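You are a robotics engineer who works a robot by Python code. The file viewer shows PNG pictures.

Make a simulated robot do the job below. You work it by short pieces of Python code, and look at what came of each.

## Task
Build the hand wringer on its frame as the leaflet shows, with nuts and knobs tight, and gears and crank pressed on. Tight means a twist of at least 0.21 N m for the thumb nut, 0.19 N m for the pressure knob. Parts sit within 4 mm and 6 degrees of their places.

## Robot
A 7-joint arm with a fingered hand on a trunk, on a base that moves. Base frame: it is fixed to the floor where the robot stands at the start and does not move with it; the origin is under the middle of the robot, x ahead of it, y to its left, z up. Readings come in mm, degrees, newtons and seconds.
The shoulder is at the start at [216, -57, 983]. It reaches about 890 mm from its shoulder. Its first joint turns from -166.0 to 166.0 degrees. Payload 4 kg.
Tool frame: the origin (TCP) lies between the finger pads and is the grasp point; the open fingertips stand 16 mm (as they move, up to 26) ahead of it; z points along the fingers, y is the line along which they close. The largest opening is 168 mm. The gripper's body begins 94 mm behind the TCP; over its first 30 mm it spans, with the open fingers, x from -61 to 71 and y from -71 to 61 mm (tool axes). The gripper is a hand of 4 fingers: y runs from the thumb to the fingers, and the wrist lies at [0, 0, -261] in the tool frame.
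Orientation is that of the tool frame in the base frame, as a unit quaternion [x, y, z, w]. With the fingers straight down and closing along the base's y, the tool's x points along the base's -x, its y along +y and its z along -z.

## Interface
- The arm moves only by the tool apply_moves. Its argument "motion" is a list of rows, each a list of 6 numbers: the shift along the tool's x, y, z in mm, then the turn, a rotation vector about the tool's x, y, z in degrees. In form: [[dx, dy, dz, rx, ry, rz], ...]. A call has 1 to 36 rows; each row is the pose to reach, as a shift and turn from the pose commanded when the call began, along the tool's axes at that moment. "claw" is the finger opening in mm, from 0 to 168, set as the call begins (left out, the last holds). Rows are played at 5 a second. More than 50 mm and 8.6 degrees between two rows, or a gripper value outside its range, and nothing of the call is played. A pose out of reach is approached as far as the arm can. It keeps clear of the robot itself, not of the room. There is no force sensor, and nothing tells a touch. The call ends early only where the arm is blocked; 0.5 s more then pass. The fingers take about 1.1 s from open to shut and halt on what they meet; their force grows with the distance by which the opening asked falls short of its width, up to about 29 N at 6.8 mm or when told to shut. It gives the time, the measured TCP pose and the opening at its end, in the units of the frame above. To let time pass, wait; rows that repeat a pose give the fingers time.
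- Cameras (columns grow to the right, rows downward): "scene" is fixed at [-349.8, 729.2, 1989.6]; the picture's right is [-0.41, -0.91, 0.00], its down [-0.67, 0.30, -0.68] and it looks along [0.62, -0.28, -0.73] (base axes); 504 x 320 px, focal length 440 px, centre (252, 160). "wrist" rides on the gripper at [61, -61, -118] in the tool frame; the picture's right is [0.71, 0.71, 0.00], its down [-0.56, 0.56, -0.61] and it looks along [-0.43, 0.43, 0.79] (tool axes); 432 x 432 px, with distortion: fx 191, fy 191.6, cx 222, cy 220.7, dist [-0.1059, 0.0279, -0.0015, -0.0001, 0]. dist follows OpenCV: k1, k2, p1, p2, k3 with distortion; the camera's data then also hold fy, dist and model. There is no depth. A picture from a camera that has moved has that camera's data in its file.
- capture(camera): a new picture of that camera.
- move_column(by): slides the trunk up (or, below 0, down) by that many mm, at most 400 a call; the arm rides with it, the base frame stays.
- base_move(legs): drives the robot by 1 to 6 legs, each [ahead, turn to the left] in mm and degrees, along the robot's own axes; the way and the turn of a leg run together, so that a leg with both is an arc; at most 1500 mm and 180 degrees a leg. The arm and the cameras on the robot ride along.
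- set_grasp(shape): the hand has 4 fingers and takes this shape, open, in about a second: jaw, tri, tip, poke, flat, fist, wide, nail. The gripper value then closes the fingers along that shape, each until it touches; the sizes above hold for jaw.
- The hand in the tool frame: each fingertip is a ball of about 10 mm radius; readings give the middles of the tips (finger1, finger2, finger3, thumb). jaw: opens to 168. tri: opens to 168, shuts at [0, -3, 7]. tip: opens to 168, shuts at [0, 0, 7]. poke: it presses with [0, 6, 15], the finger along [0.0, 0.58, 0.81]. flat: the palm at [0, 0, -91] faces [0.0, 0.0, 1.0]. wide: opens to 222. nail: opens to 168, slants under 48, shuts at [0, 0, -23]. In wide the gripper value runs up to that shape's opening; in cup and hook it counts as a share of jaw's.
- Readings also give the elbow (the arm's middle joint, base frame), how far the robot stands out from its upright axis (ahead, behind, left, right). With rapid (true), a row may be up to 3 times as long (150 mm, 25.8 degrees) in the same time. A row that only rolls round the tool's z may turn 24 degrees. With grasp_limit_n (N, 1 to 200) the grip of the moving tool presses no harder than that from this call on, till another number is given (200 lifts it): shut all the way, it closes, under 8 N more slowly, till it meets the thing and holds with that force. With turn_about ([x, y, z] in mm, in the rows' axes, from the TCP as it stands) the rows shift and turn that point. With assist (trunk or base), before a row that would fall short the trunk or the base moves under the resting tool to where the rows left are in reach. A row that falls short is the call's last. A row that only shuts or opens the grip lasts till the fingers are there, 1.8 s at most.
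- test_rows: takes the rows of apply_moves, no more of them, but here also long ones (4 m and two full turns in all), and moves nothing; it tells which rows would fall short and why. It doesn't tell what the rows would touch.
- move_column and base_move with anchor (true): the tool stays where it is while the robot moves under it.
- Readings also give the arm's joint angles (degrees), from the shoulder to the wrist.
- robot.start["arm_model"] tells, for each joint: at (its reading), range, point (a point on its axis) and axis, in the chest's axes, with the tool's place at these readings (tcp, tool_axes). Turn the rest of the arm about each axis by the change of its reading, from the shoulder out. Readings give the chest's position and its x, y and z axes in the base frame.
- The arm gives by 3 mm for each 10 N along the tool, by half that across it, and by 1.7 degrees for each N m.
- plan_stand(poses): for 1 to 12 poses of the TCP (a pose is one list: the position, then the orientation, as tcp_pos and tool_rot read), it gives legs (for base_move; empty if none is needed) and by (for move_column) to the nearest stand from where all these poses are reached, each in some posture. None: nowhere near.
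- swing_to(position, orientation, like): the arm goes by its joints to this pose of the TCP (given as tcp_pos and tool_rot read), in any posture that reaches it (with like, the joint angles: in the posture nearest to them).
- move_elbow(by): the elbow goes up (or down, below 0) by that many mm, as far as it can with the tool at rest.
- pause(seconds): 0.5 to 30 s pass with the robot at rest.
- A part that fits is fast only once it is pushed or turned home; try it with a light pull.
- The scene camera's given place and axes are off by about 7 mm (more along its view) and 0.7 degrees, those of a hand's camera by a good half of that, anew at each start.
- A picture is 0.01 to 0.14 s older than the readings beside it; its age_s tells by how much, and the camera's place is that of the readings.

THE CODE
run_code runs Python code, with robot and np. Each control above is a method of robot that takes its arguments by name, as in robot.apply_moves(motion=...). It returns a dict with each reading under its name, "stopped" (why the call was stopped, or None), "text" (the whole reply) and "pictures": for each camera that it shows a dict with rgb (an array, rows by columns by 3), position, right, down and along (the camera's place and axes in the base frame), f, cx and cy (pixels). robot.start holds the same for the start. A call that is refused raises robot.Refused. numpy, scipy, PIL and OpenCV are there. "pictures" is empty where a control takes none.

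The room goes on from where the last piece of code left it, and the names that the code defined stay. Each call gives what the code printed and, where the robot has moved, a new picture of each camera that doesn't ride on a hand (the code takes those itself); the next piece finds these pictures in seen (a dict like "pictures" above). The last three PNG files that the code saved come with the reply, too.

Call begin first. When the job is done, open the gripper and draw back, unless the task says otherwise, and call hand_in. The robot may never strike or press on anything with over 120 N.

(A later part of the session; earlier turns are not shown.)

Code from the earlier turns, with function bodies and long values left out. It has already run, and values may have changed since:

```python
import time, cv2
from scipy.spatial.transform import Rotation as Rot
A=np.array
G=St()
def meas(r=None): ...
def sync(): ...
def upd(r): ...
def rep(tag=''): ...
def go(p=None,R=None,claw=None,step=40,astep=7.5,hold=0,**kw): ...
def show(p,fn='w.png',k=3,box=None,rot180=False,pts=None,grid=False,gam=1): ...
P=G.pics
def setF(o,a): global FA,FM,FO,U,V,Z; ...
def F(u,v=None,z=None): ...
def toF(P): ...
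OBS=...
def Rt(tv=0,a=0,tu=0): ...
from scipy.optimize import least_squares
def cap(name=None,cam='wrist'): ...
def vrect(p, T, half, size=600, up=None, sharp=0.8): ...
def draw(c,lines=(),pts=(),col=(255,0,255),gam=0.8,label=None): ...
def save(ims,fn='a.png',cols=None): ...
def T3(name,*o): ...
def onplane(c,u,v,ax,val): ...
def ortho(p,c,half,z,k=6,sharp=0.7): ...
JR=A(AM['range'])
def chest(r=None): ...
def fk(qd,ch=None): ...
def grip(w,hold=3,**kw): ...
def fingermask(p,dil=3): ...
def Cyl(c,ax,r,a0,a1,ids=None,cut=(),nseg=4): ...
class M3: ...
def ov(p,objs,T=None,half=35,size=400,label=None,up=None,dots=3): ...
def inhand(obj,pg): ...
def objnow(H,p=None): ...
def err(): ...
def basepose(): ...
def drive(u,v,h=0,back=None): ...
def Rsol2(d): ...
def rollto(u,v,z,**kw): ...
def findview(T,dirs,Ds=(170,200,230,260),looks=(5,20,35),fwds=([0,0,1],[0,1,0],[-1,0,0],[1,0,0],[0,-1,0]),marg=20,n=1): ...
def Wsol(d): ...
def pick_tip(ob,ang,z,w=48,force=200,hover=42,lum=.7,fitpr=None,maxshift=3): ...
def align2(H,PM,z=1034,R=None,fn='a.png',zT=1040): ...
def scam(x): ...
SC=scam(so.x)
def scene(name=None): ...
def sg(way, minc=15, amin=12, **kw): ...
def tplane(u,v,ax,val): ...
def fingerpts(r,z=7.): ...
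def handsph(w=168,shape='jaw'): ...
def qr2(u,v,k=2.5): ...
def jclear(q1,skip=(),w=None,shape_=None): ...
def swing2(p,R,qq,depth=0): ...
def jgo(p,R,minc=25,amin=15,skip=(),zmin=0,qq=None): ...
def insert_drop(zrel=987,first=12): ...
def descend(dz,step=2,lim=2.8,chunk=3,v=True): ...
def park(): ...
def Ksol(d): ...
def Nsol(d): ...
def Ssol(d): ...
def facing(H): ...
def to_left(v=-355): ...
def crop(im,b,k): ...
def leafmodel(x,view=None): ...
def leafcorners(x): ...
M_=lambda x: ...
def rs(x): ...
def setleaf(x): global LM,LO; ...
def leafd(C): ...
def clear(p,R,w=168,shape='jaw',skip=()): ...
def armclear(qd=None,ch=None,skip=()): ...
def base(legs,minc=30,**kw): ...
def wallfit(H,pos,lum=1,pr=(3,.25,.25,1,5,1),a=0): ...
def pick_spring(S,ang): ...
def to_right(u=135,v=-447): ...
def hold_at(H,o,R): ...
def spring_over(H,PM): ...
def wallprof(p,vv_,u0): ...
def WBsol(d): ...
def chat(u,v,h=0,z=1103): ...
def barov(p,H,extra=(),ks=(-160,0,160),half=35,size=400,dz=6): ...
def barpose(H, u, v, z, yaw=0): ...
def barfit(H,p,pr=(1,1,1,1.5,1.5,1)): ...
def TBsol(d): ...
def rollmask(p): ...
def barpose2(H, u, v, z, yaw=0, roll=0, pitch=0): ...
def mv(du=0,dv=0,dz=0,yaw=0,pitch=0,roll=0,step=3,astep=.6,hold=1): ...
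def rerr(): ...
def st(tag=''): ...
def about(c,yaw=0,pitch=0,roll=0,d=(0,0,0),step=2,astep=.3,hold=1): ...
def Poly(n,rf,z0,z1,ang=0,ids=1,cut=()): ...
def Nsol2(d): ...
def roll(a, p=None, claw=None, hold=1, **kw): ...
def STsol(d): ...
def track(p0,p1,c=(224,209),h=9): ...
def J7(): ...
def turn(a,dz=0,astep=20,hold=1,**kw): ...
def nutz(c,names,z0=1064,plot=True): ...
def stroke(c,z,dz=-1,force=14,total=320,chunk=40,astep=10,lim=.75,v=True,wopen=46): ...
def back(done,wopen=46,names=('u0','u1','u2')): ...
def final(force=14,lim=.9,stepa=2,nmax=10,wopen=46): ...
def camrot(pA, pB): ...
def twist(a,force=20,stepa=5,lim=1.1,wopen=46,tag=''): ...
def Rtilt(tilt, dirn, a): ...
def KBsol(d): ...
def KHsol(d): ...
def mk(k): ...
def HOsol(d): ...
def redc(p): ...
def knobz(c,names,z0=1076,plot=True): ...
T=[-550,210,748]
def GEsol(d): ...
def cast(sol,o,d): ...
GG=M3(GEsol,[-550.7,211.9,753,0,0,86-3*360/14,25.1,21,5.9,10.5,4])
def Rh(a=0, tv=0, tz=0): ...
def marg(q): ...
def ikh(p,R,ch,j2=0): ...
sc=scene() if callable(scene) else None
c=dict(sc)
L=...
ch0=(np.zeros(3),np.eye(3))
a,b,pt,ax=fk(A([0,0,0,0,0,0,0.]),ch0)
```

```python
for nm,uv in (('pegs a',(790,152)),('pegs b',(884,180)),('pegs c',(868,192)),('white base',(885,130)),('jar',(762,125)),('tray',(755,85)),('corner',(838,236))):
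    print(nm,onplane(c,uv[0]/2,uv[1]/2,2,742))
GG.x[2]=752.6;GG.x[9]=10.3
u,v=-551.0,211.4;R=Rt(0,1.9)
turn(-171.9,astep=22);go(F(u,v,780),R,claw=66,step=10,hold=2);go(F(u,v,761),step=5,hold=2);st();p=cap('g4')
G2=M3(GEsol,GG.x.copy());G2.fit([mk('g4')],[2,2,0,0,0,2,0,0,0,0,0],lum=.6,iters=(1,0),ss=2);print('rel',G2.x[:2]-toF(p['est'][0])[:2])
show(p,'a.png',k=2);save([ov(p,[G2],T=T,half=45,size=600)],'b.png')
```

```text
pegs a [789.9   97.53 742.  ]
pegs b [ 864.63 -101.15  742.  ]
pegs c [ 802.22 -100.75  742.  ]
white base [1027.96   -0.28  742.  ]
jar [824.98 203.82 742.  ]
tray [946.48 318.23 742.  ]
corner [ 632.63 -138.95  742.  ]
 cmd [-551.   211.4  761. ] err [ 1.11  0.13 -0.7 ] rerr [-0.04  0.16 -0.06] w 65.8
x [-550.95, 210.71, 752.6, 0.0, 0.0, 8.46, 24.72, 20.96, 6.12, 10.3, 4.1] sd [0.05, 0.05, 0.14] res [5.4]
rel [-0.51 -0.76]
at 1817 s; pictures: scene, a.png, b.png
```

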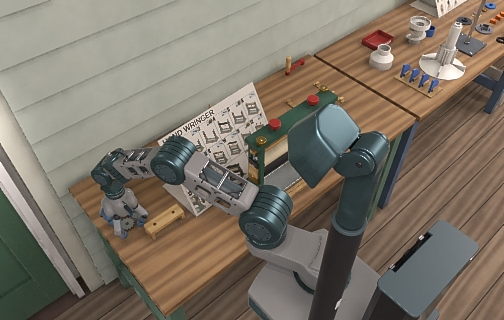

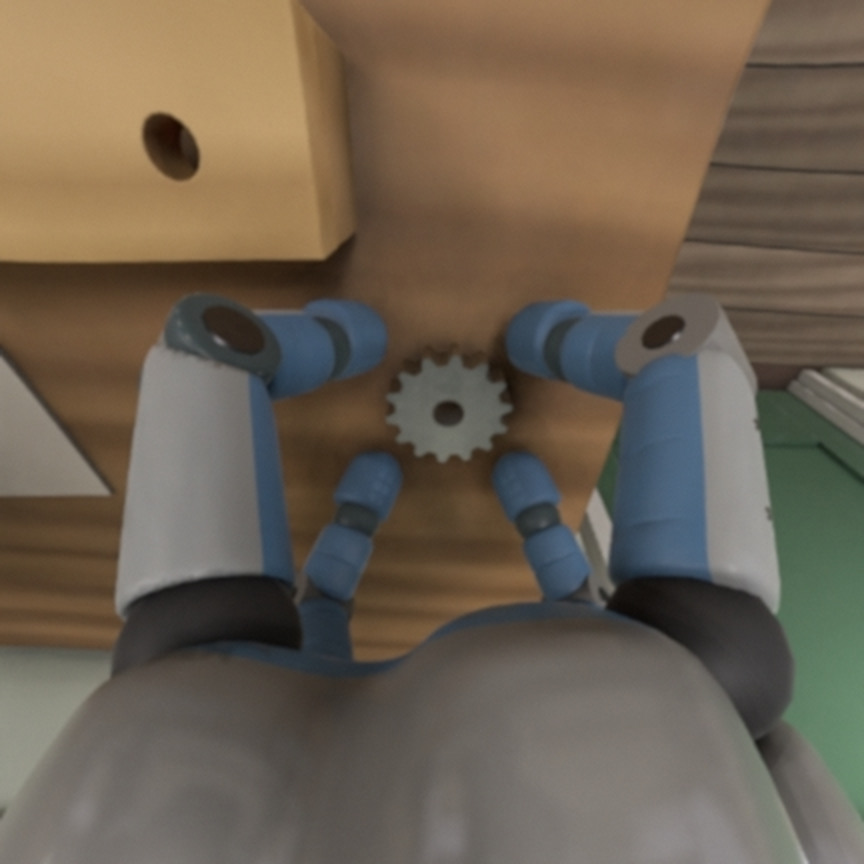

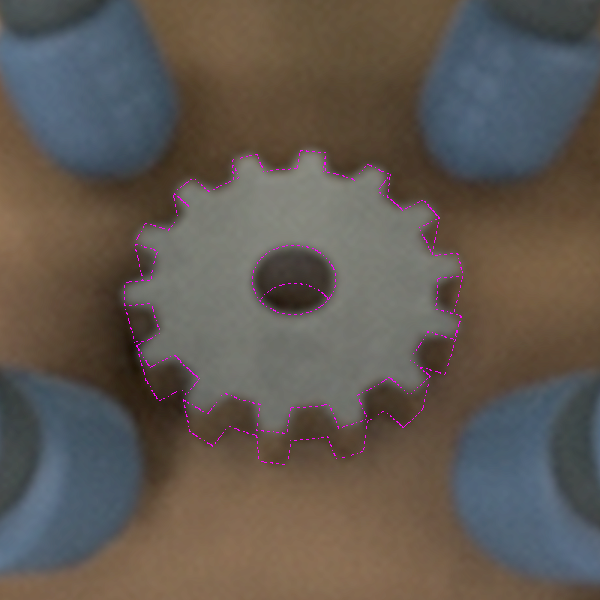

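```python
OBS['neigh']=([700,-125,740],[1500,488,1010])
go(F(u-.4,v-.5,757.8),step=2,claw=58,hold=3);st()
grip(0,hold=6,grasp_limit_n=20);st();print(G.last['fingertips']);pg=cap('gg')
go(G.p+Z*12,step=3,hold=1);st();go(G.p+Z*40,step=10,hold=2);st();print(G.last['fingertips']);p=cap('g5')
GG.x[:2]=G2.x[:2];GG.x[5]=8.4
HG=inhand(GG,pg);print(HG.x[:3]);x0=HG.x.copy()
for k in ('gg','g5'):
    HG.x=x0.copy();d=mk(k);d['mask']=fingermask(d,1);HG.fit([d],[1.5,1.5,1,2,2,3,0,0,0,0,0],lum=.6,iters=(1,0),ss=2)
save([ov(q,[HG],T=toF(HG.pose(q)[0]),half=40,size=550) for q in (pg,p)],'b.png')
```

```text
cmd [-551.4  210.9  757.8] err [0.76 0.55 0.8 ] rerr [ 0.02  0.26 -0.06] w 57.5
 cmd [-551.4  210.9  757.8] err [ 0.8   0.02 -0.1 ] rerr [ 0.02  0.26 -0.06] w 40.4
[[28.0, -0.7, 5.6], [0.5, 29.0, 6.4], [-28.1, -0.2, 6.5], [-0.3, -27.8, 6.1]]
 cmd [-551.4  210.9  769.8] err [-0.4   1.23 -1.  ] rerr [ 0.02  0.26 -0.06] w 40.4
 cmd [-551.4  210.9  809.8] err [ 1.6   0.92 -0.4 ] rerr [ 0.02  0.26 -0.06] w 40.4
[[28.0, -0.7, 5.6], [0.5, 29.0, 6.4], [-28.1, -0.2, 6.5], [-0.3, -27.8, 6.1]]
[ 0.1  -0.18  5.15]
x [-0.09, 0.54, 6.31, -0.14, -0.67, -0.21, 24.72, 20.96, 6.12, 10.3, 4.1] sd [0.23, 0.24, 0.45, 0.59, 0.65, 0.33] res [5.9]
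x [-0.37, 0.92, 6.94, -0.43, -0.34, -0.18, 24.72, 20.96, 6.12, 10.3, 4.1] sd [0.23, 0.24, 0.47, 0.72, 0.7, 0.41] res [5.4]
at 1823 s; pictures: scene, b.png
```

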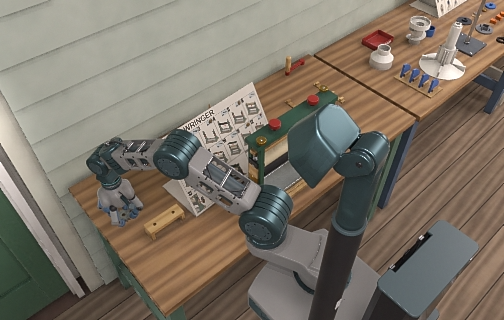

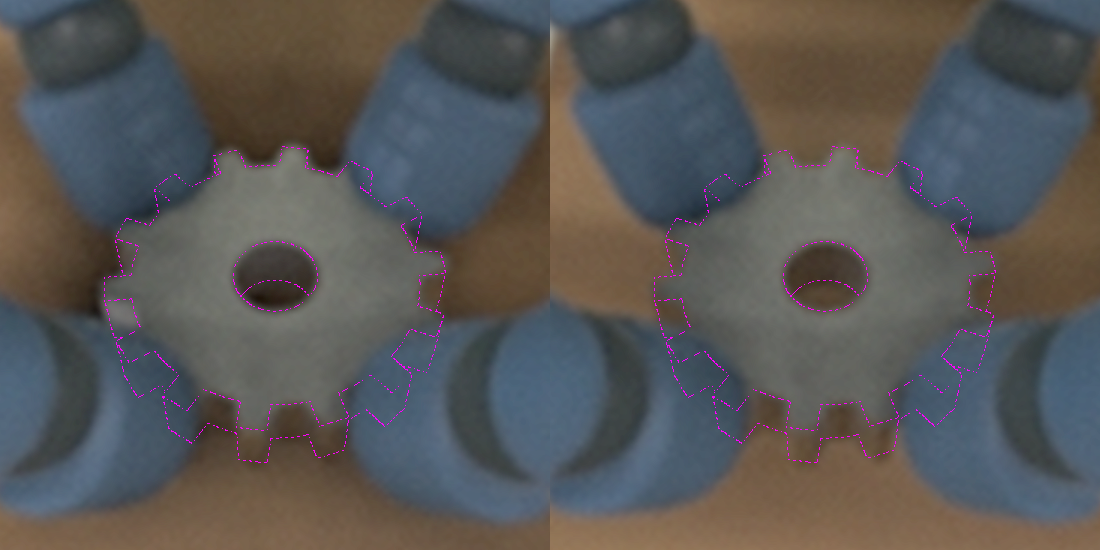

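```python
HG.x[:6]=[-.1,.45,6.2,0,0,-.2];OBS.pop('gearG')
print(sg([(F(-540,150,930),R),(F(-470,20,1100),Rt(5))],minc=20,step=20))
print(park());p=cap('g6');print(track(P['g5'],p,c=(224,206),h=12))
drive(880,-500,0)
(u0,v0),h0=basepose();base([[0,42-h0]]);print(basepose())
p=cap('g7');print(track(P['g5'],p,c=(224,206),h=12),G.last['grip_width']);show(p,'a.png',k=2)
```

```text
True
jgo [-271.97  -52.78 1190.  ] J [ -0.7  -0.4 -40.1 107.3  -1.  100.6 -43.2] err [-0.12 -0.64  0.7 ] (130.4, 'nutL') (133, 'nutL') None
True
(array([-0.67,  3.83]), 0.45)
[[0.0, 86.9], [-1151.8, 0.0], [0.0, -87.2]]
base (array([ 877.85, -520.35]), -2.160000000000002) None clock: 1843.0
base (array([ 880.88, -523.07]), 43.03999999999999) None clock: 1845.4
(array([ 880.88, -523.07]), 43.03999999999999)
(array([-1.17,  4.5 ]), 0.45) 39.2
at 1845 s; pictures: scene, a.png
```

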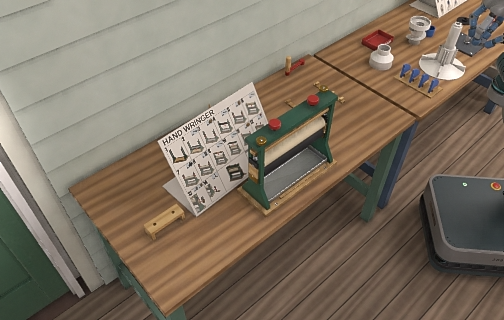

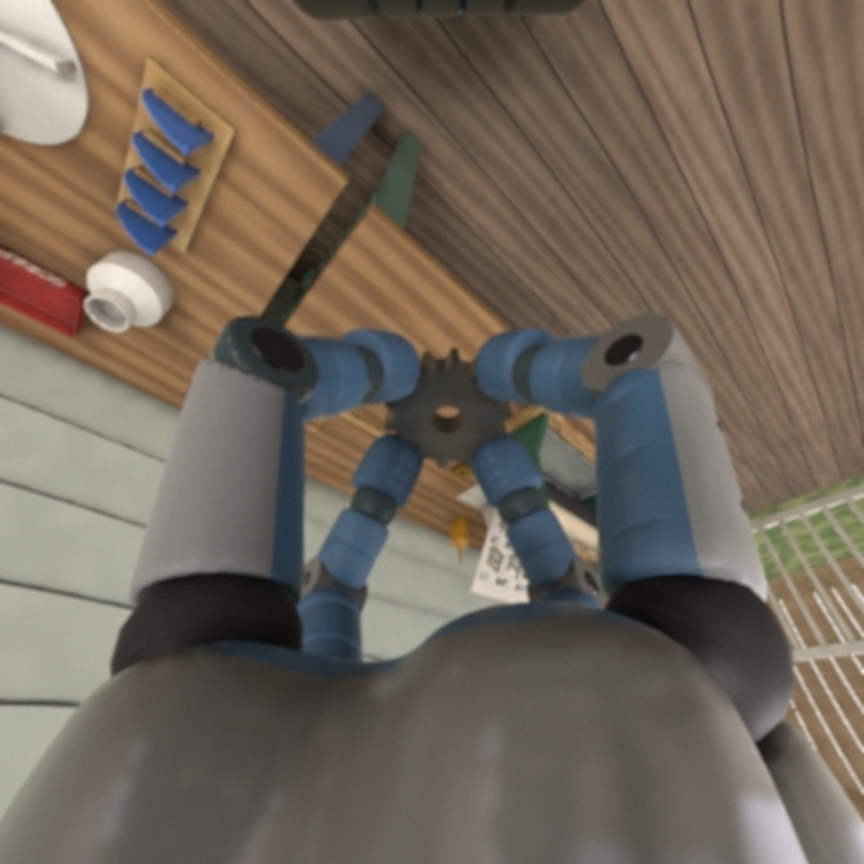

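```python
def gfit(Hg,k,pr=(1.2,1.2,.6,2,2,3),lum=.6):
    Hx=M3(GEsol,Hg.x.copy(),Hg.R0,'T');d=mk(k);d['mask']=fingermask(d,1);Hx.fit([d],list(pr)+[0]*5,lum=lum,iters=(1,0),ss=2,verbose=False);print(k,Hx.x[:6],np.round(Hx.res,1));return Hx
Hx=gfit(HG,'g6');Hx=gfit(HG,'g7')
save([ov(P[k],[Hx],T=toF(Hx.pose(P[k])[0]),half=40,size=550) for k in ('g6','g7')],'b.png')
(u0,v0),h0=basepose()
for z in (1000,960,930):
    ch=chat(u0,v0,h0,z);o=[]
    for p_ in (F(178,0,935),F(178,0,890),F(290,0,890),F(290,0,1000)):
        q,e=ikh(p_,Rh(0),ch);o.append((q.round().astype(int).tolist(),round(e),armclear(q,ch)))
    print(z,o)
```

```text
g6 [-0.23  0.69  6.67  1.68  0.53 -0.25] [8.]
g7 [-0.08  0.53  6.2  -0.48  0.54 -0.8 ] [5.7]
1000 [([9, 0, 65, 68, -64, -22, 97], 0, (38, 'neigh')), ([9, 0, 73, 63, -65, -24, 94], 0, (25, 'neigh')), ([19, 0, 66, 87, -79, -21, 74], 0, (-6, 'neigh')), ([19, 0, 46, 94, -74, -18, 87], 0, (18, 'neigh'))]
960 [([9, 0, 59, 71, -63, -21, 100], 0, (30, 'neigh')), ([9, 0, 66, 68, -64, -23, 96], 0, (23, 'neigh')), ([19, 0, 58, 91, -77, -20, 78], 0, (-14, 'neigh')), ([19, 0, 40, 94, -72, -16, 93], 0, (15, 'neigh'))]
930 [([9, 0, 55, 72, -62, -19, 104], 0, (27, 'neigh')), ([9, 0, 61, 70, -63, -22, 99], 0, (23, 'neigh')), ([19, 0, 53, 93, -76, -19, 81], 0, (-19, 'neigh')), ([19, 0, 36, 93, -71, -15, 98], 0, (12, 'neigh'))]
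at 1845 s; pictures: b.png
```

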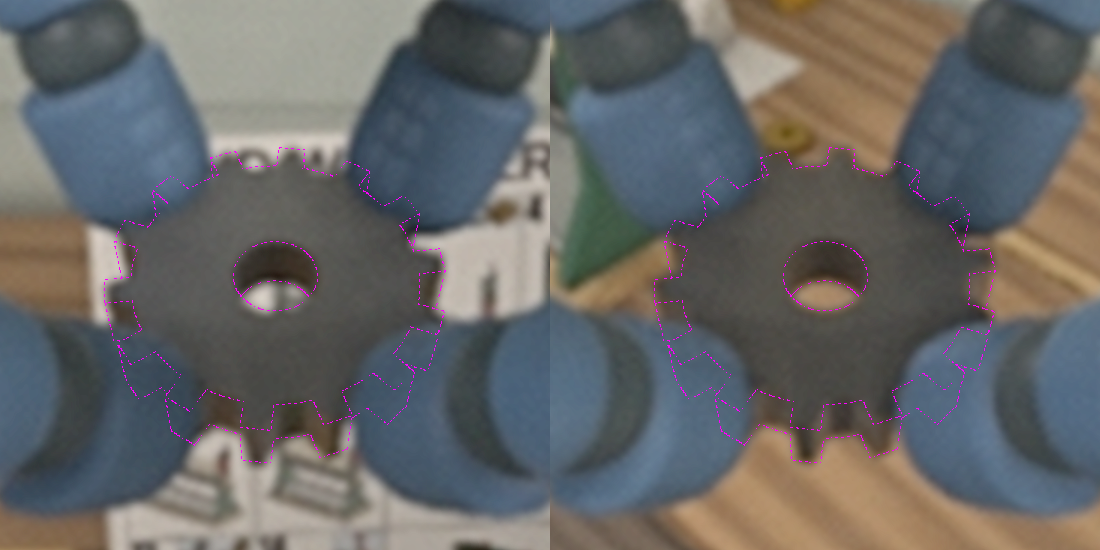

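```python
save([ortho(P['g7'],(830,60),260,745,k=1.8)],'a.png')
sc=scene();c=dict(sc);c.pop('dist',None)
print(onplane(c,457,23,0,1028))
OBS.pop('neigh');OBS.update(nbench=([630,-140,0],[2000,488,745]),pegs=([770,-115,740],[890,130,830]),jar=([760,140,740],[890,270,850]),nstand=([905,-125,740],[1150,120,1100]))
for z in (1000,960):
    ch=chat(u0,v0,h0,z);o=[]
    for p_ in (F(178,0,935),F(178,0,890),F(290,0,890),F(290,0,1000)):
        q,e=ikh(p_,Rh(0),ch);o.append((armclear(q,ch)))
    print(z,o)
```

```text
[1028.      9.05  959.1 ]
1000 [(138, 'table'), (93, 'table'), (93, 'table'), (144, 'nstand')]
960 [(138, 'table'), (93, 'table'), (93, 'table'), (140, 'nbench')]
at 1845 s; pictures: a.png
```

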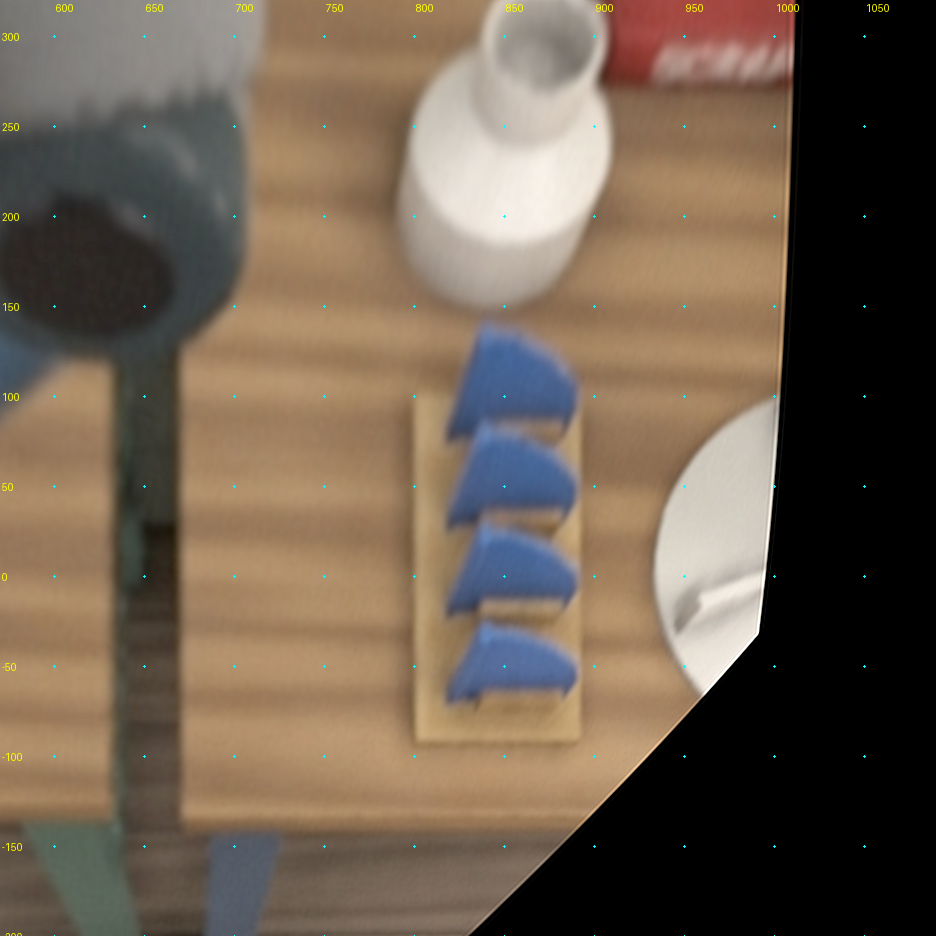

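```python
upd(robot.move_column(by=-120));sync();print(toF(G.last['chest position']),toF(G.p))
q,e=ikh(F(330,-20,1000),Rh(0,0,-45),chest());print(q,e)
print(jgo(F(330,-20,1000),Rh(0,0,-45),qq=q,minc=25))
q,e=ikh(F(270,0,935),Rh(0),chest());print(q,e)
print(jgo(F(270,0,935),Rh(0),qq=q,minc=25));go(hold=2);rep()
p=cap('h0');show(p,'a.png',k=2.2);Hx=gfit(HG,'h0')
```

```text
[ 875.78 -523.99  957.8 ] [ 604.63 -244.04 1070.5 ]
[ 14.57   0.    22.64  75.75 -54.79  40.55 125.29] 4.284909867405071e-13
jgo [ 330.  -20. 1000.] J [ 14.6   0.1  23.3  74.6 -55.5  40.9 126.1] err [-0.25  0.75  0.7 ] (119.9, 'rollerC') (146, 'nbench') None
True
[ 18.08  -0.    50.85  91.08 -73.91 -19.49  85.84] 5.229307326756496e-13
jgo [270.  -0. 935.] J [ 18.    0.1  50.9  91.  -73.9 -19.7  85.8] err [1.33 0.68 0.8 ] (41.7, 'rollerD') (138, 'table') None
True
 t=1856.2 tcp [616.8 -73.1 935.7] err [ 0.54 -0.87  0.7 ] rerr [ 0.09  0.03 -0.06] w 39.4 stop None J [ 18.    0.1  50.9  91.  -73.9 -19.6  85.9]
h0 [-0.1   0.69  6.2  -0.76  0.65 -1.65] [7.1]
at 1856 s; pictures: scene, a.png
```

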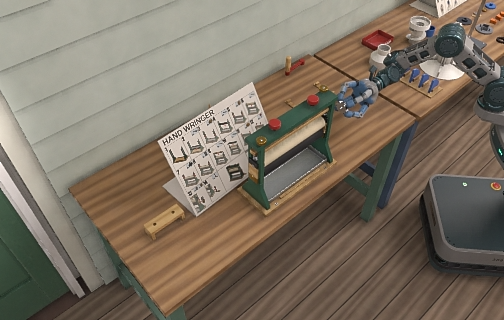

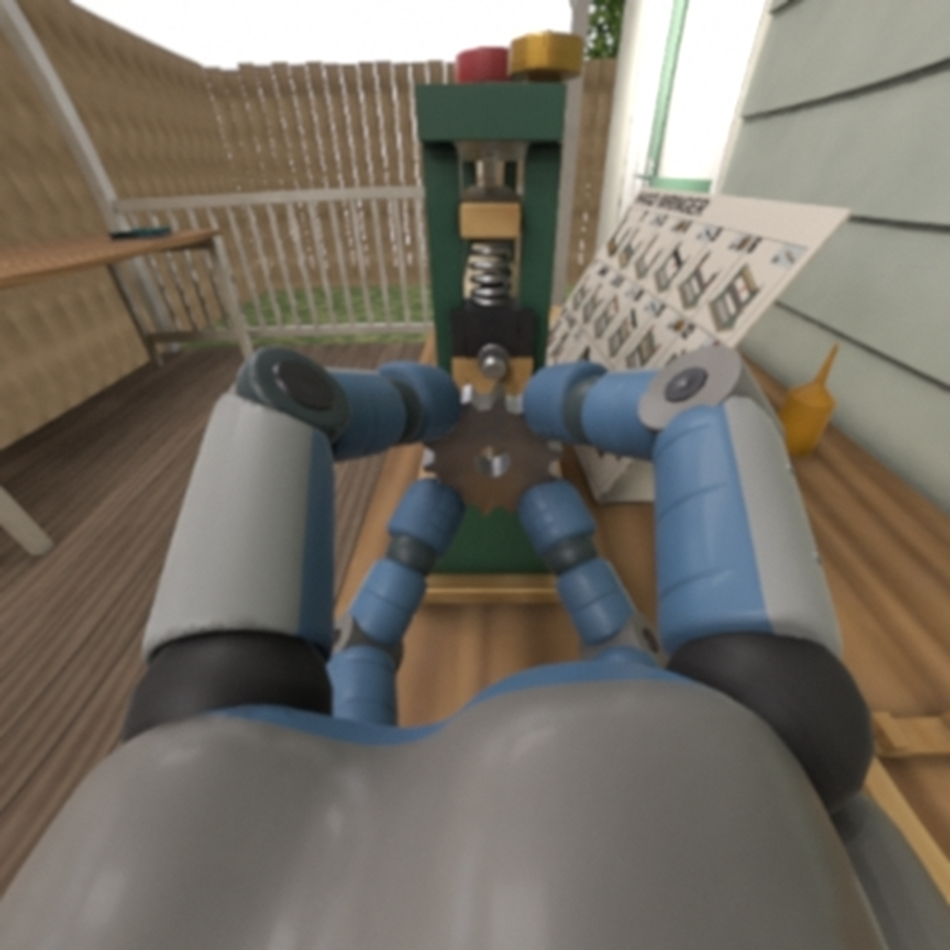

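```python
go(F(250,0,915),step=10,hold=2);cap('h1');rep()
go(F(255,0,935),step=10);turn(-90,astep=15);go(F(250,20,935),step=10,hold=2);cap('h2');rep()
go(F(255,0,935),step=10);turn(150,astep=15);go(F(250,-17,925),step=10,hold=2);cap('h3');rep()
def SHsol(d): return [Cyl([0,0],0,d[0],-d[1],0,ids=1,nseg=4)]
SU=M3(SHsol,[188,0,935,0,0,0,5.8,14]);SLo=M3(SHsol,[206,0,890,0,0,0,5.8,31])
save([ov(P[k],[SU],T=[184,0,935],half=22,size=400,up=(FM.T@-P[k]['down']).tolist()) for k in ('h1','h2','h3')]+[draw(vrect(P[k],[184,0,935],22,400,up=(FM.T@-P[k]['down']).tolist())) for k in ('h1','h2','h3')],'b.png',cols=3);show(P['h2'],'a.png',k=2.2)
```

```text
t=1857.7 tcp [610.7 -52.9 913.8] err [ 0.38  0.23 -1.2 ] rerr [ 0.09  0.03 -0.06] w 39.8 stop None J [ 16.2  -0.1  55.5  86.4 -72.5 -21.1  86.3]
 t=1862.4 tcp [628.4 -46.7 936.3] err [-1.02  0.49  1.3 ] rerr [ 0.23  0.1  -0.11] w 39.9 stop None J [ 22.   -7.3  55.1  80.1 -69.1 -20.    3.5]
 t=1867.8 tcp [595.  -58.9 925.5] err [ 0.91 -0.73  0.5 ] rerr [ 0.06 -0.28 -0.28] w 39.6 stop None J [ 11.6   5.5  51.6  92.4 -73.8 -20.9 143.7]
at 1868 s; pictures: scene, b.png, a.png
```

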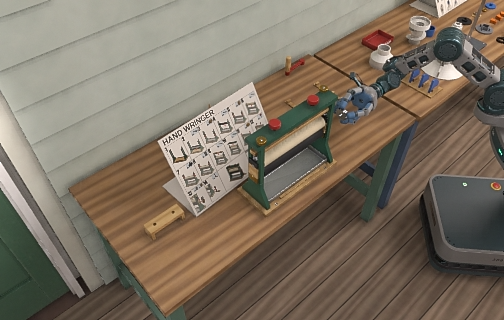

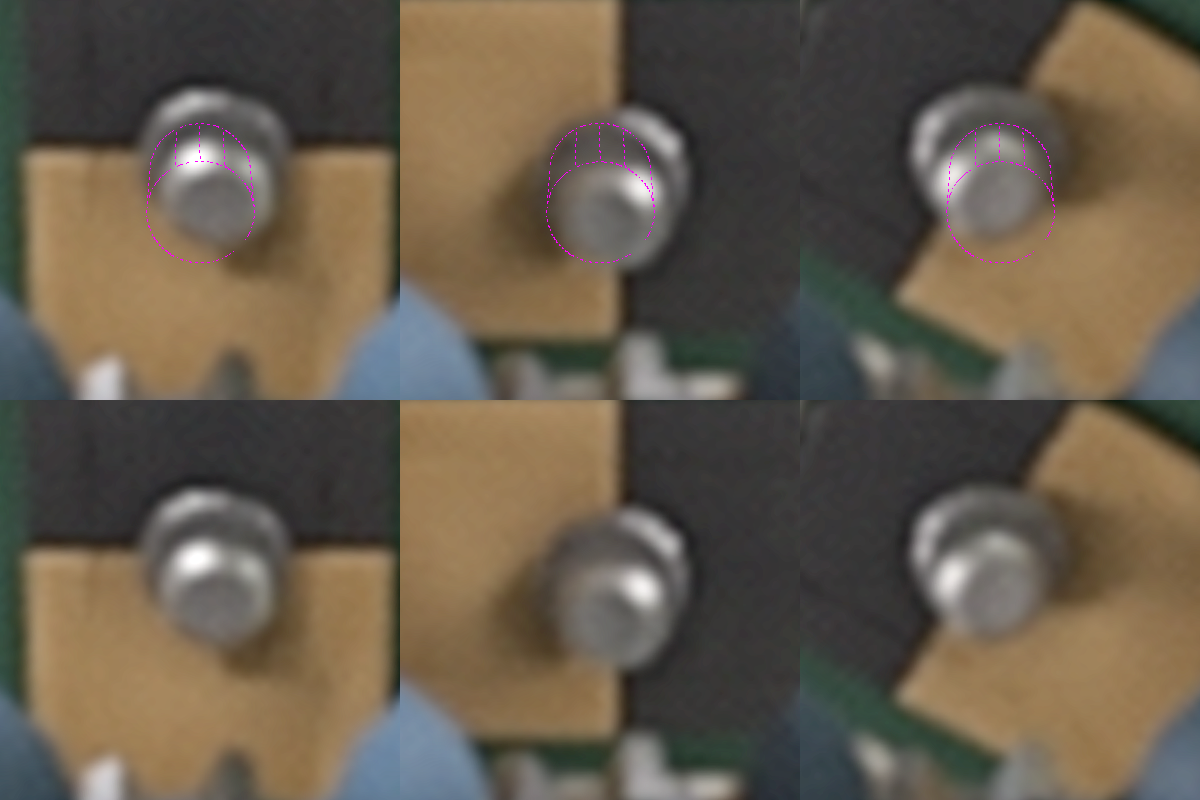

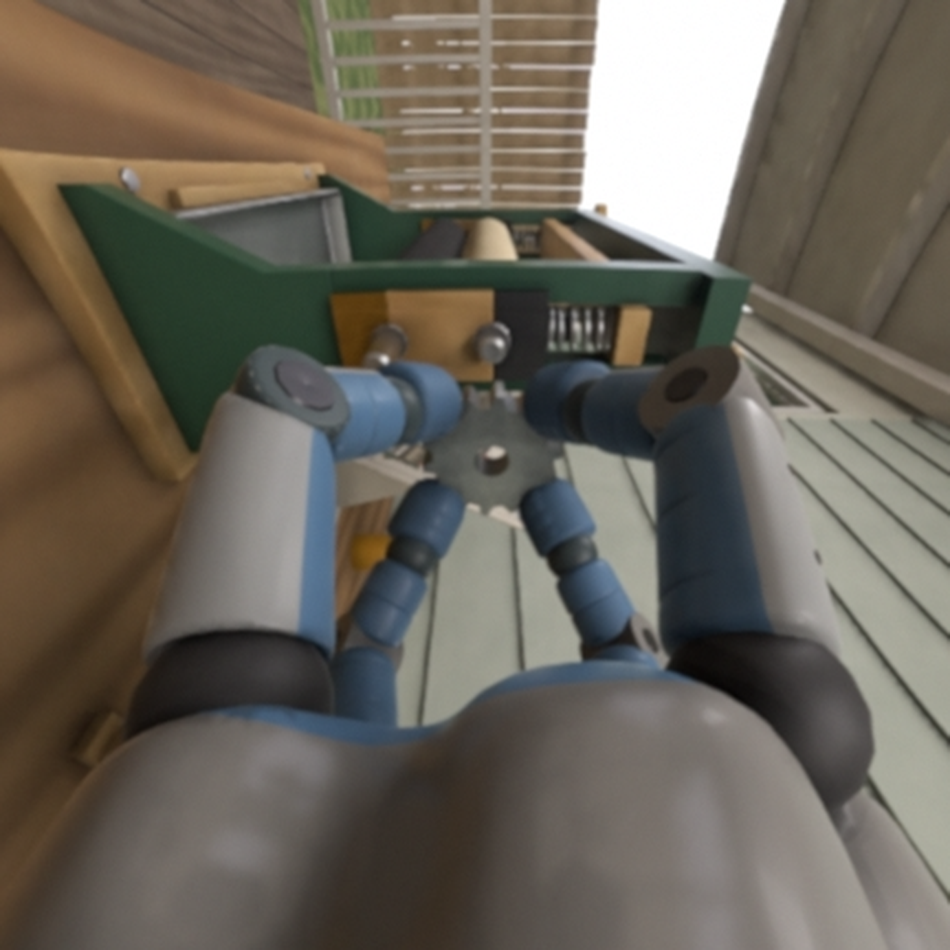

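```python
cs_=[vrect(P[k],[184,0,935],22,400,up=(FM.T@-P[k]['down']).tolist()) for k in ('h1','h2','h3')]
e_=T3('end',(cs_[0],217,197),(cs_[1],216,218),(cs_[2],193,195))
c_=T3('collar',(cs_[0],215,160),(cs_[1],214,182),(cs_[2],188,160))
def SHsol(d): return [Cyl([0,0],0,4.4,-1.4,0,ids=1,nseg=1),Cyl([0,0],0,d[0],-d[1],-1.4,ids=10,nseg=3),Cyl([0,0],0,8.2,-d[1]-3,-d[1],ids=20,nseg=3)]
SU=M3(SHsol,[*e_,0,0,0,5.9,e_[0]-c_[0]])
save([ov(P[k],[SU],T=[184,0,935],half=22,size=400,up=(FM.T@-P[k]['down']).tolist()) for k in ('h1','h2','h3')],'b.png')
for k in ('h0','h1','h2','h3'): gfit(HG,k)
```

```text
end [187.35   1.33 936.58] [0.56 0.42 0.23]
collar [175.36   1.22 936.83] [0.58 0.29 0.38]
h0 [-0.1   0.69  6.2  -0.76  0.65 -1.65] [7.1]
h1 [-0.1   0.83  6.22 -0.59 -0.34 -1.21] [7.1]
h2 [ 0.41  0.44  6.01  0.13 -0.15  0.73] [10.2]
h3 [-0.27  0.22  6.21 -1.81 -0.59 -1.84] [7.5]
at 1868 s; pictures: b.png
```

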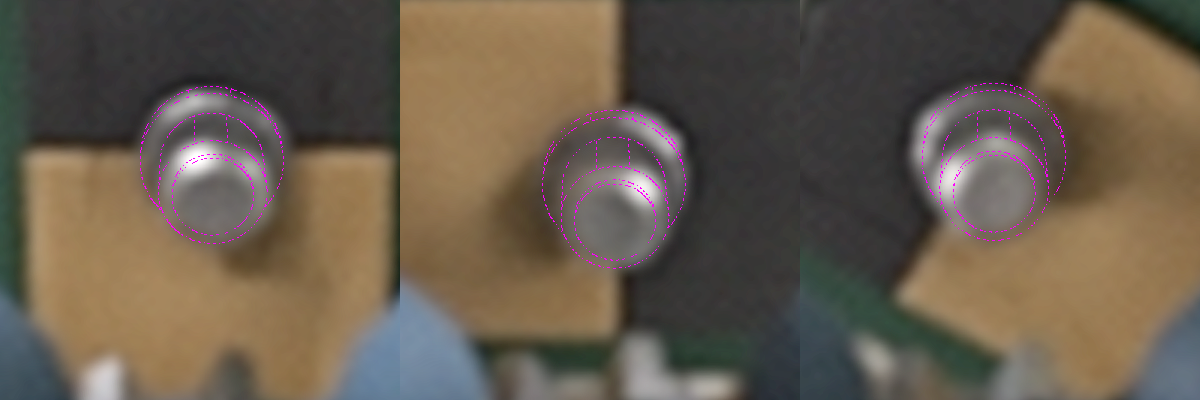

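```python
HG.x[:6]=[-.05,.5,6.2,0,0,-.8]
SUc=A([1.35,936.7])
def hp(u,c,R,Hh): 
    # TCP pose with the held part's axis on (v,z)=c and the TCP at U=u
    o=(R@Hh.x[:3])@FM;return F(u,c[0]-o[1],c[1]-o[2])
R=Rh(0)
go(F(255,0,935),step=10);turn(-60,astep=15);go(hp(225,SUc,R,HG),R,step=8);go(hp(208,SUc,R,HG),step=4,hold=2);st()
p0=cap('i0');ims=[ov(p0,[SU,HG],T=[192,1.3,936.7],half=35,size=400,up=[0,0,1])]
for u_ in (205.5,204,202.5,201,199.5,198,196.5,195,193.5,192):
    go(hp(u_,SUc,R,HG),step=2,hold=1);p=cap('i1');t=track(p0,p,c=(224,180),h=7);print(u_,err(),rerr(),t,G.last['grip_width'])
    if err()[0]>2.6 or abs(t[0][1])>1.0: break
ims.append(ov(p,[SU,HG],T=[185,1.3,936.7],half=35,size=400,up=[0,0,1]));ims.append(ov(p,[],T=[185,1.3,936.7],half=35,size=400,up=[0,0,1]))
save(ims,'b.png')
```

```text
cmd [208.     1.03 937.09] err [-0.79 -0.12 -0.19] rerr [-0.43  0.19 -0.13] w 40.2
205.5 [-0.53  1.41 -0.59] [-0.43  0.19 -0.13] (array([0.  , 0.33]), 0.99) 40.2
204 [-0.53  0.31 -0.09] [-0.43  0.19 -0.13] (array([0. , 0.5]), 0.97) 40.2
202.5 [-0.72  0.94 -1.59] [-0.19  0.05 -0.09] (array([0.17, 0.5 ]), 0.96) 40.3
201 [-1.18  1.02 -0.59] [-0.01 -0.25 -0.3 ] (array([0.17, 0.5 ]), 0.95) 40.3
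199.5 [ 0.59  0.21 -1.29] [-0.01 -0.25 -0.3 ] (array([0.17, 0.5 ]), 0.94) 40.2
198 [-0.73  0.56  0.01] [-0.01 -0.25 -0.3 ] (array([0.17, 0.83]), 0.87) 40.3
196.5 [-0.45  1.36 -0.59] [-0.01 -0.25 -0.3 ] (array([-0.33,  6.67]), 0.84) 40.3
at 1881 s; pictures: scene, b.png
```

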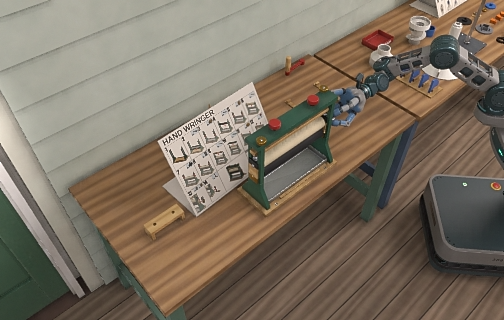

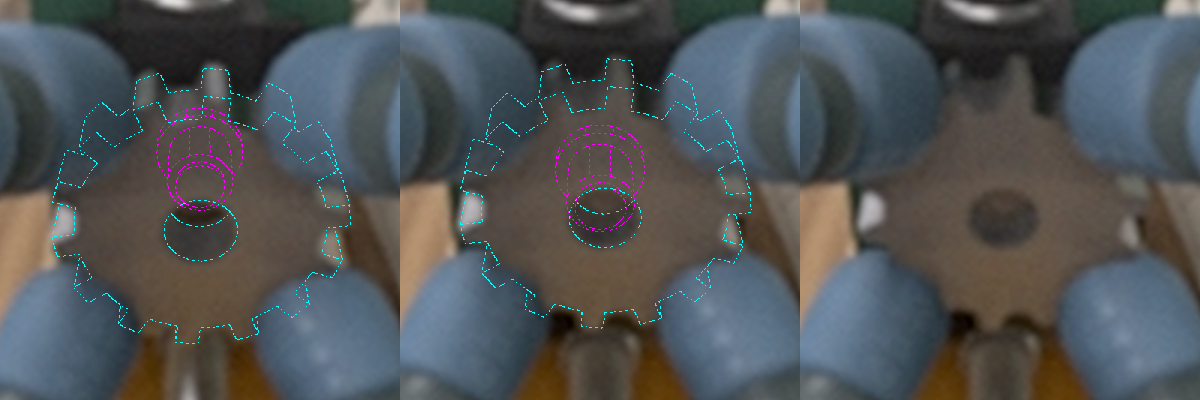

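```python
for u_ in (195,193.5,192,190.5,189,187.5,186):
    go(hp(u_,SUc,R,HG),step=2,hold=1);print(u_,err(),rerr(),G.last['grip_width'],A(G.last['fingertips'])[:,2])
    if err()[0]>4.5: break
p=cap('i2');Hx=gfit(HG,'i2',pr=(1,1,2,2,2,3));print(objnow(Hx,p['est']))
save([ov(p,[SU,Hx],T=[185,1.3,936.7],half=35,size=500,up=[0,0,1]),ov(p,[],T=[185,1.3,936.7],half=35,size=500,up=[0,0,1])],'b.png')
```

```text
195 [-1.04  1.38  0.21] [ 0.12 -0.3  -0.21] 40.3 [5.6 6.8 6.5 6.1]
193.5 [0.86 0.63 0.11] [ 0.12 -0.3  -0.21] 40.2 [5.6 6.8 6.5 6.1]
192 [-0.44  0.03 -0.09] [ 0.03 -0.25 -0.11] 40.2 [5.6 6.8 6.5 6.1]
190.5 [0.86 0.09 0.21] [-0.13 -0.08 -0.23] 40.2 [5.6 6.8 6.5 6.1]
189 [2.27 0.12 0.31] [-0.03 -0.12  0.03] 40.2 [5.6 6.8 6.5 6.1]
187.5 [3.67 0.15 0.31] [ 0.07 -0.18 -0.07] 40.1 [5.6 6.8 6.5 6.1]
186 [5.46 0.06 0.61] [ 0.07 -0.18 -0.07] 40.1 [5.6 6.8 6.5 6.1]
i2 [ 0.13  1.04  5.81  1.93  0.85 -2.03] [6.4]
(array([185.65,   1.93, 937.04]), array([-64.56,  73.93, -61.41]))
at 1887 s; pictures: scene, b.png
```

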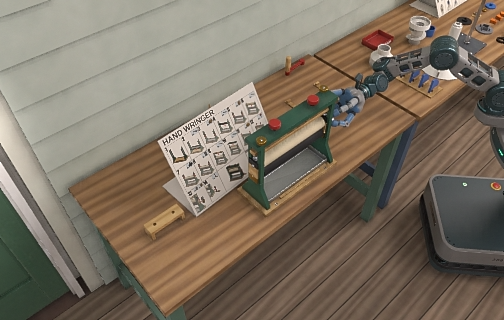

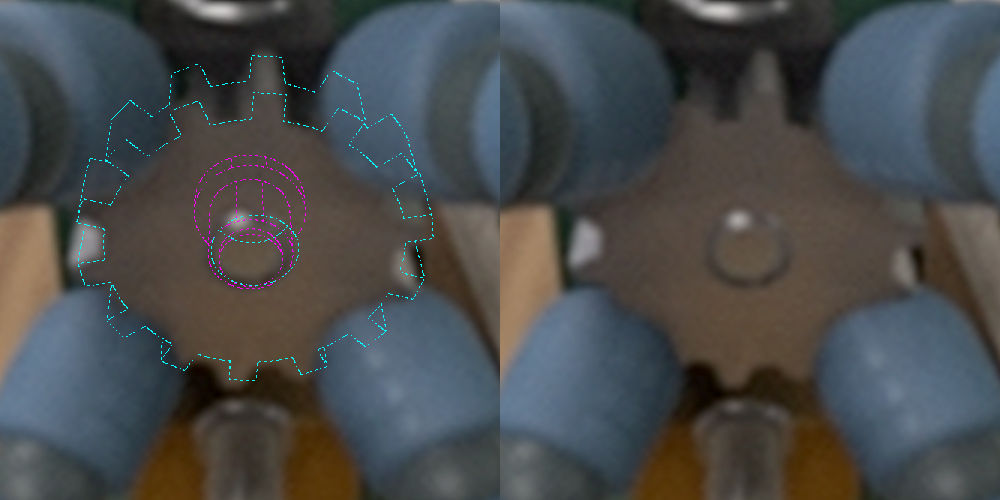

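```python
def bore(p,c=(224,205),h=9): return track(P['i2'],p,c=c,h=h)
for u_ in (184.5,183,181.5,180,178.5):
    go(hp(u_,SUc,R,HG),step=2,hold=1);p=cap('i3');print(u_,'meas U %.1f'%toF(meas()[0])[0],err(),rerr(),G.last['grip_width'],bore(p),'bg',track(P['i2'],p,c=(224,130),h=16))
    if abs(bore(p)[0][1])>2.5: break
Hx=gfit(HG,'i3',pr=(1,1,2,2,2,3));print(objnow(Hx,p['est'])[0])
save([ov(p,[SU,Hx],T=[185,1.3,936.7],half=35,size=500,up=[0,0,1]),ov(p,[],T=[185,1.3,936.7],half=35,size=500,up=[0,0,1])],'b.png');show(p,'a.png',k=2)
```

```text
184.5 meas U 191.3 [6.77 0.12 0.61] [-0.12 -0.22 -0.1 ] 40.1 (array([-0.33,  0.17]), 0.99) bg (array([0., 0.]), 0.99)
183 meas U 191.2 [8.17 0.15 0.71] [-0.05 -0.26 -0.03] 40.5 (array([-0.33,  0.33]), 0.99) bg (array([0.  , 0.17]), 0.98)
181.5 meas U 192.3 [10.75  1.6   0.91] [ 0.05 -0.32 -0.13] 41.4 (array([-0.5 ,  0.67]), 0.99) bg (array([-0.17,  0.5 ]), 0.96)
180 meas U 192.3 [12.25  1.6   0.91] [ 0.05 -0.32 -0.13] 41.4 (array([-0.33,  0.67]), 0.98) bg (array([-0.17,  0.5 ]), 0.96)
178.5 meas U 192.1 [13.56  1.66  0.91] [ 0.08 -0.37 -0.25] 41.5 (array([-0.33,  0.83]), 0.98) bg (array([-0.33,  0.5 ]), 0.98)
i3 [-0.32  1.6   6.65  0.33  0.07 -2.7 ] [6.6]
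[185.42   3.62 936.6 ]
at 1891 s; pictures: scene, b.png, a.png
```

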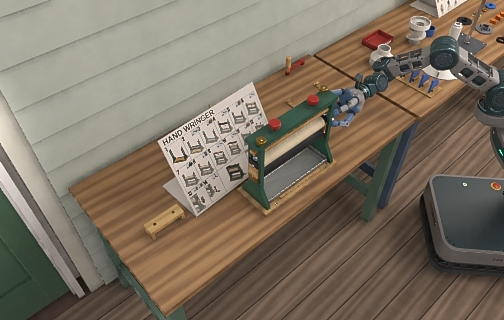

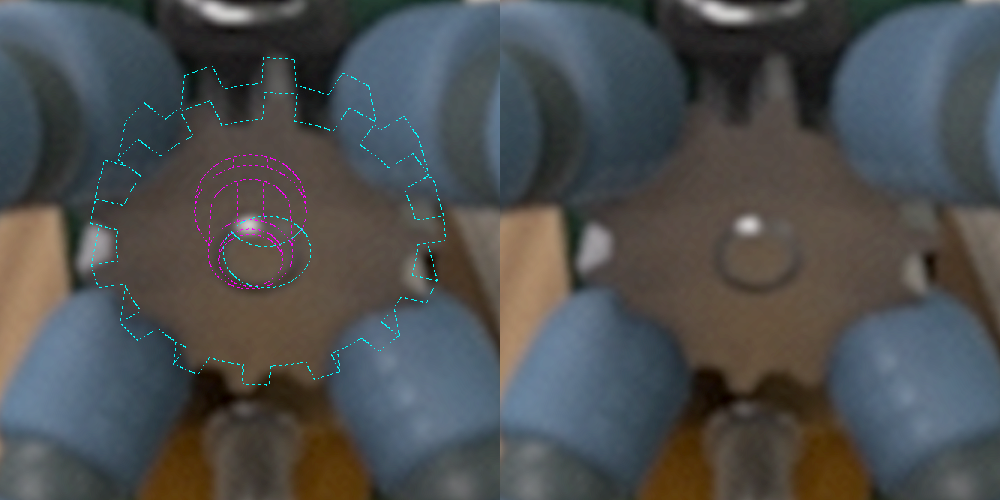

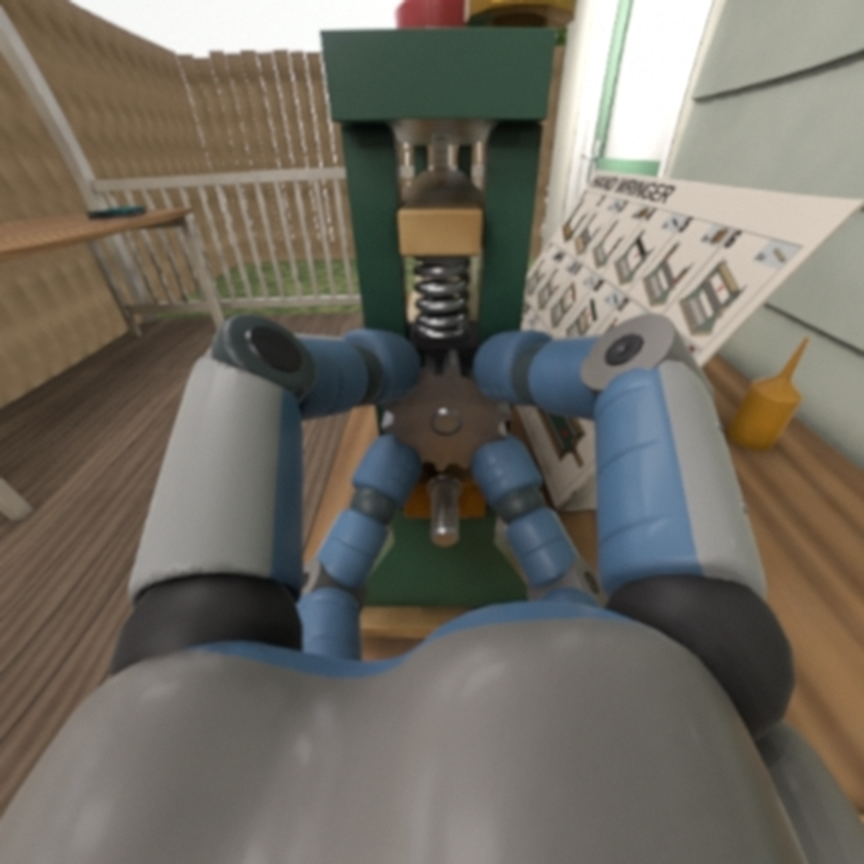

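```python
go(hp(191,SUc,R,HG),step=3,hold=2);pr_=cap('i4');print(err())
for u_ in (192.5,194,195.5,197):
    go(hp(u_,SUc,R,HG),step=2,hold=1);p=cap('i5');print(u_,'meas U %.1f'%toF(meas()[0])[0],err(),rerr(),G.last['grip_width'],track(pr_,p,c=(224,205),h=9),'bg',track(pr_,p,c=(224,130),h=16))
    if err()[0]<-3: break
save([ov(pr_,[],T=[185,1.3,936.7],half=35,size=500,up=[0,0,1]),ov(p,[],T=[185,1.3,936.7],half=35,size=500,up=[0,0,1])],'b.png')
```

```text
[0.32 0.94 0.41]
192.5 meas U 191.6 [-0.93  0.76  0.31] [-0.04 -0.2  -0.18] 41.0 (array([ 0.  , -0.17]), 0.99) bg (array([ 0.17, -0.17]), 0.99)
194 meas U 192.0 [-1.99 -0.53 -0.79] [-0.04 -0.2  -0.18] 41.0 (array([-0.17, -0.17]), 0.98) bg (array([ 0.5 , -0.17]), 0.99)
195.5 meas U 193.5 [-1.98 -0.05 -0.49] [ 0.15 -0.16 -0.15] 41.0 (array([-0.17, -0.33]), 0.98) bg (array([ 0.67, -0.33]), 0.98)
197 meas U 194.5 [-2.51  0.38 -0.69] [-0.04 -0.2  -0.18] 41.0 (array([-0.17, -0.33]), 0.99) bg (array([ 0.67, -0.17]), 0.98)
at 1894 s; pictures: scene, b.png
```

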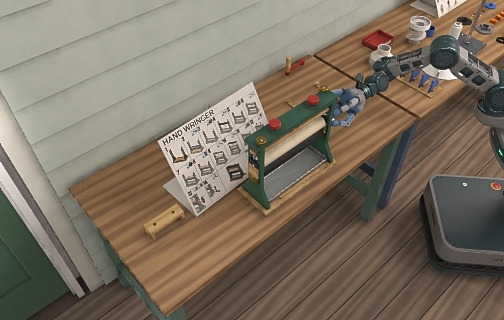

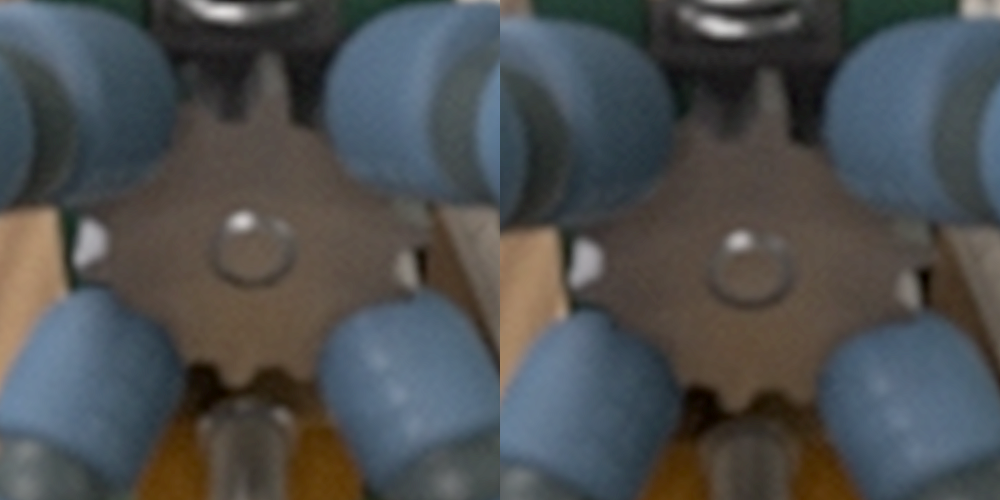

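```python
go(hp(194.5,SUc,R,HG),step=2,hold=1);grip(62,hold=4);go(hp(215,SUc,R,HG),step=6,hold=1)
pa=cap('i6');grip(12,hold=5);print(G.last['fingertips'])
for u_ in (207,204,201,198,195,192,189):
    go(F(u_,*SUc),step=3,hold=1);print(u_,'meas U %.1f'%toF(meas()[0])[0],err(),rerr(),G.last['grip_width'])
    if err()[0]>12: break
go(F(215,*SUc),step=5);grip(62,hold=4);go(hp(215,SUc,R,HG),step=6,hold=1);pb=cap('i7')
save([ov(q,[],T=[185,1.3,936.7],half=35,size=500,up=[0,0,1]) for q in (pa,pb)],'b.png')
```

```text
[[14.4, 0.3, 6.5], [0.1, 14.9, 6.2], [-15.2, -0.3, 6.1], [0.1, -14.7, 7.3]]
207 meas U 206.0 [-0.99 -0.27 -1.2 ] [-0.01 -0.2   0.01] 12.1
204 meas U 205.9 [ 1.94 -1.51 -0.6 ] [-0.04 -0.2  -0.18] 12.2
201 meas U 204.1 [ 3.13  0.41 -0.1 ] [ 0.14 -0.22  0.  ] 13.1
198 meas U 204.3 [ 6.35  0.45 -0.1 ] [-0.02 -0.26  0.16] 12.2
195 meas U 204.3 [ 9.28  0.58 -0.1 ] [-0.14 -0.35  0.2 ] 12.2
192 meas U 204.4 [12.37  0.86 -0.2 ] [-0.06 -0.33  0.12] 11.5
at 1907 s; pictures: scene, b.png
```

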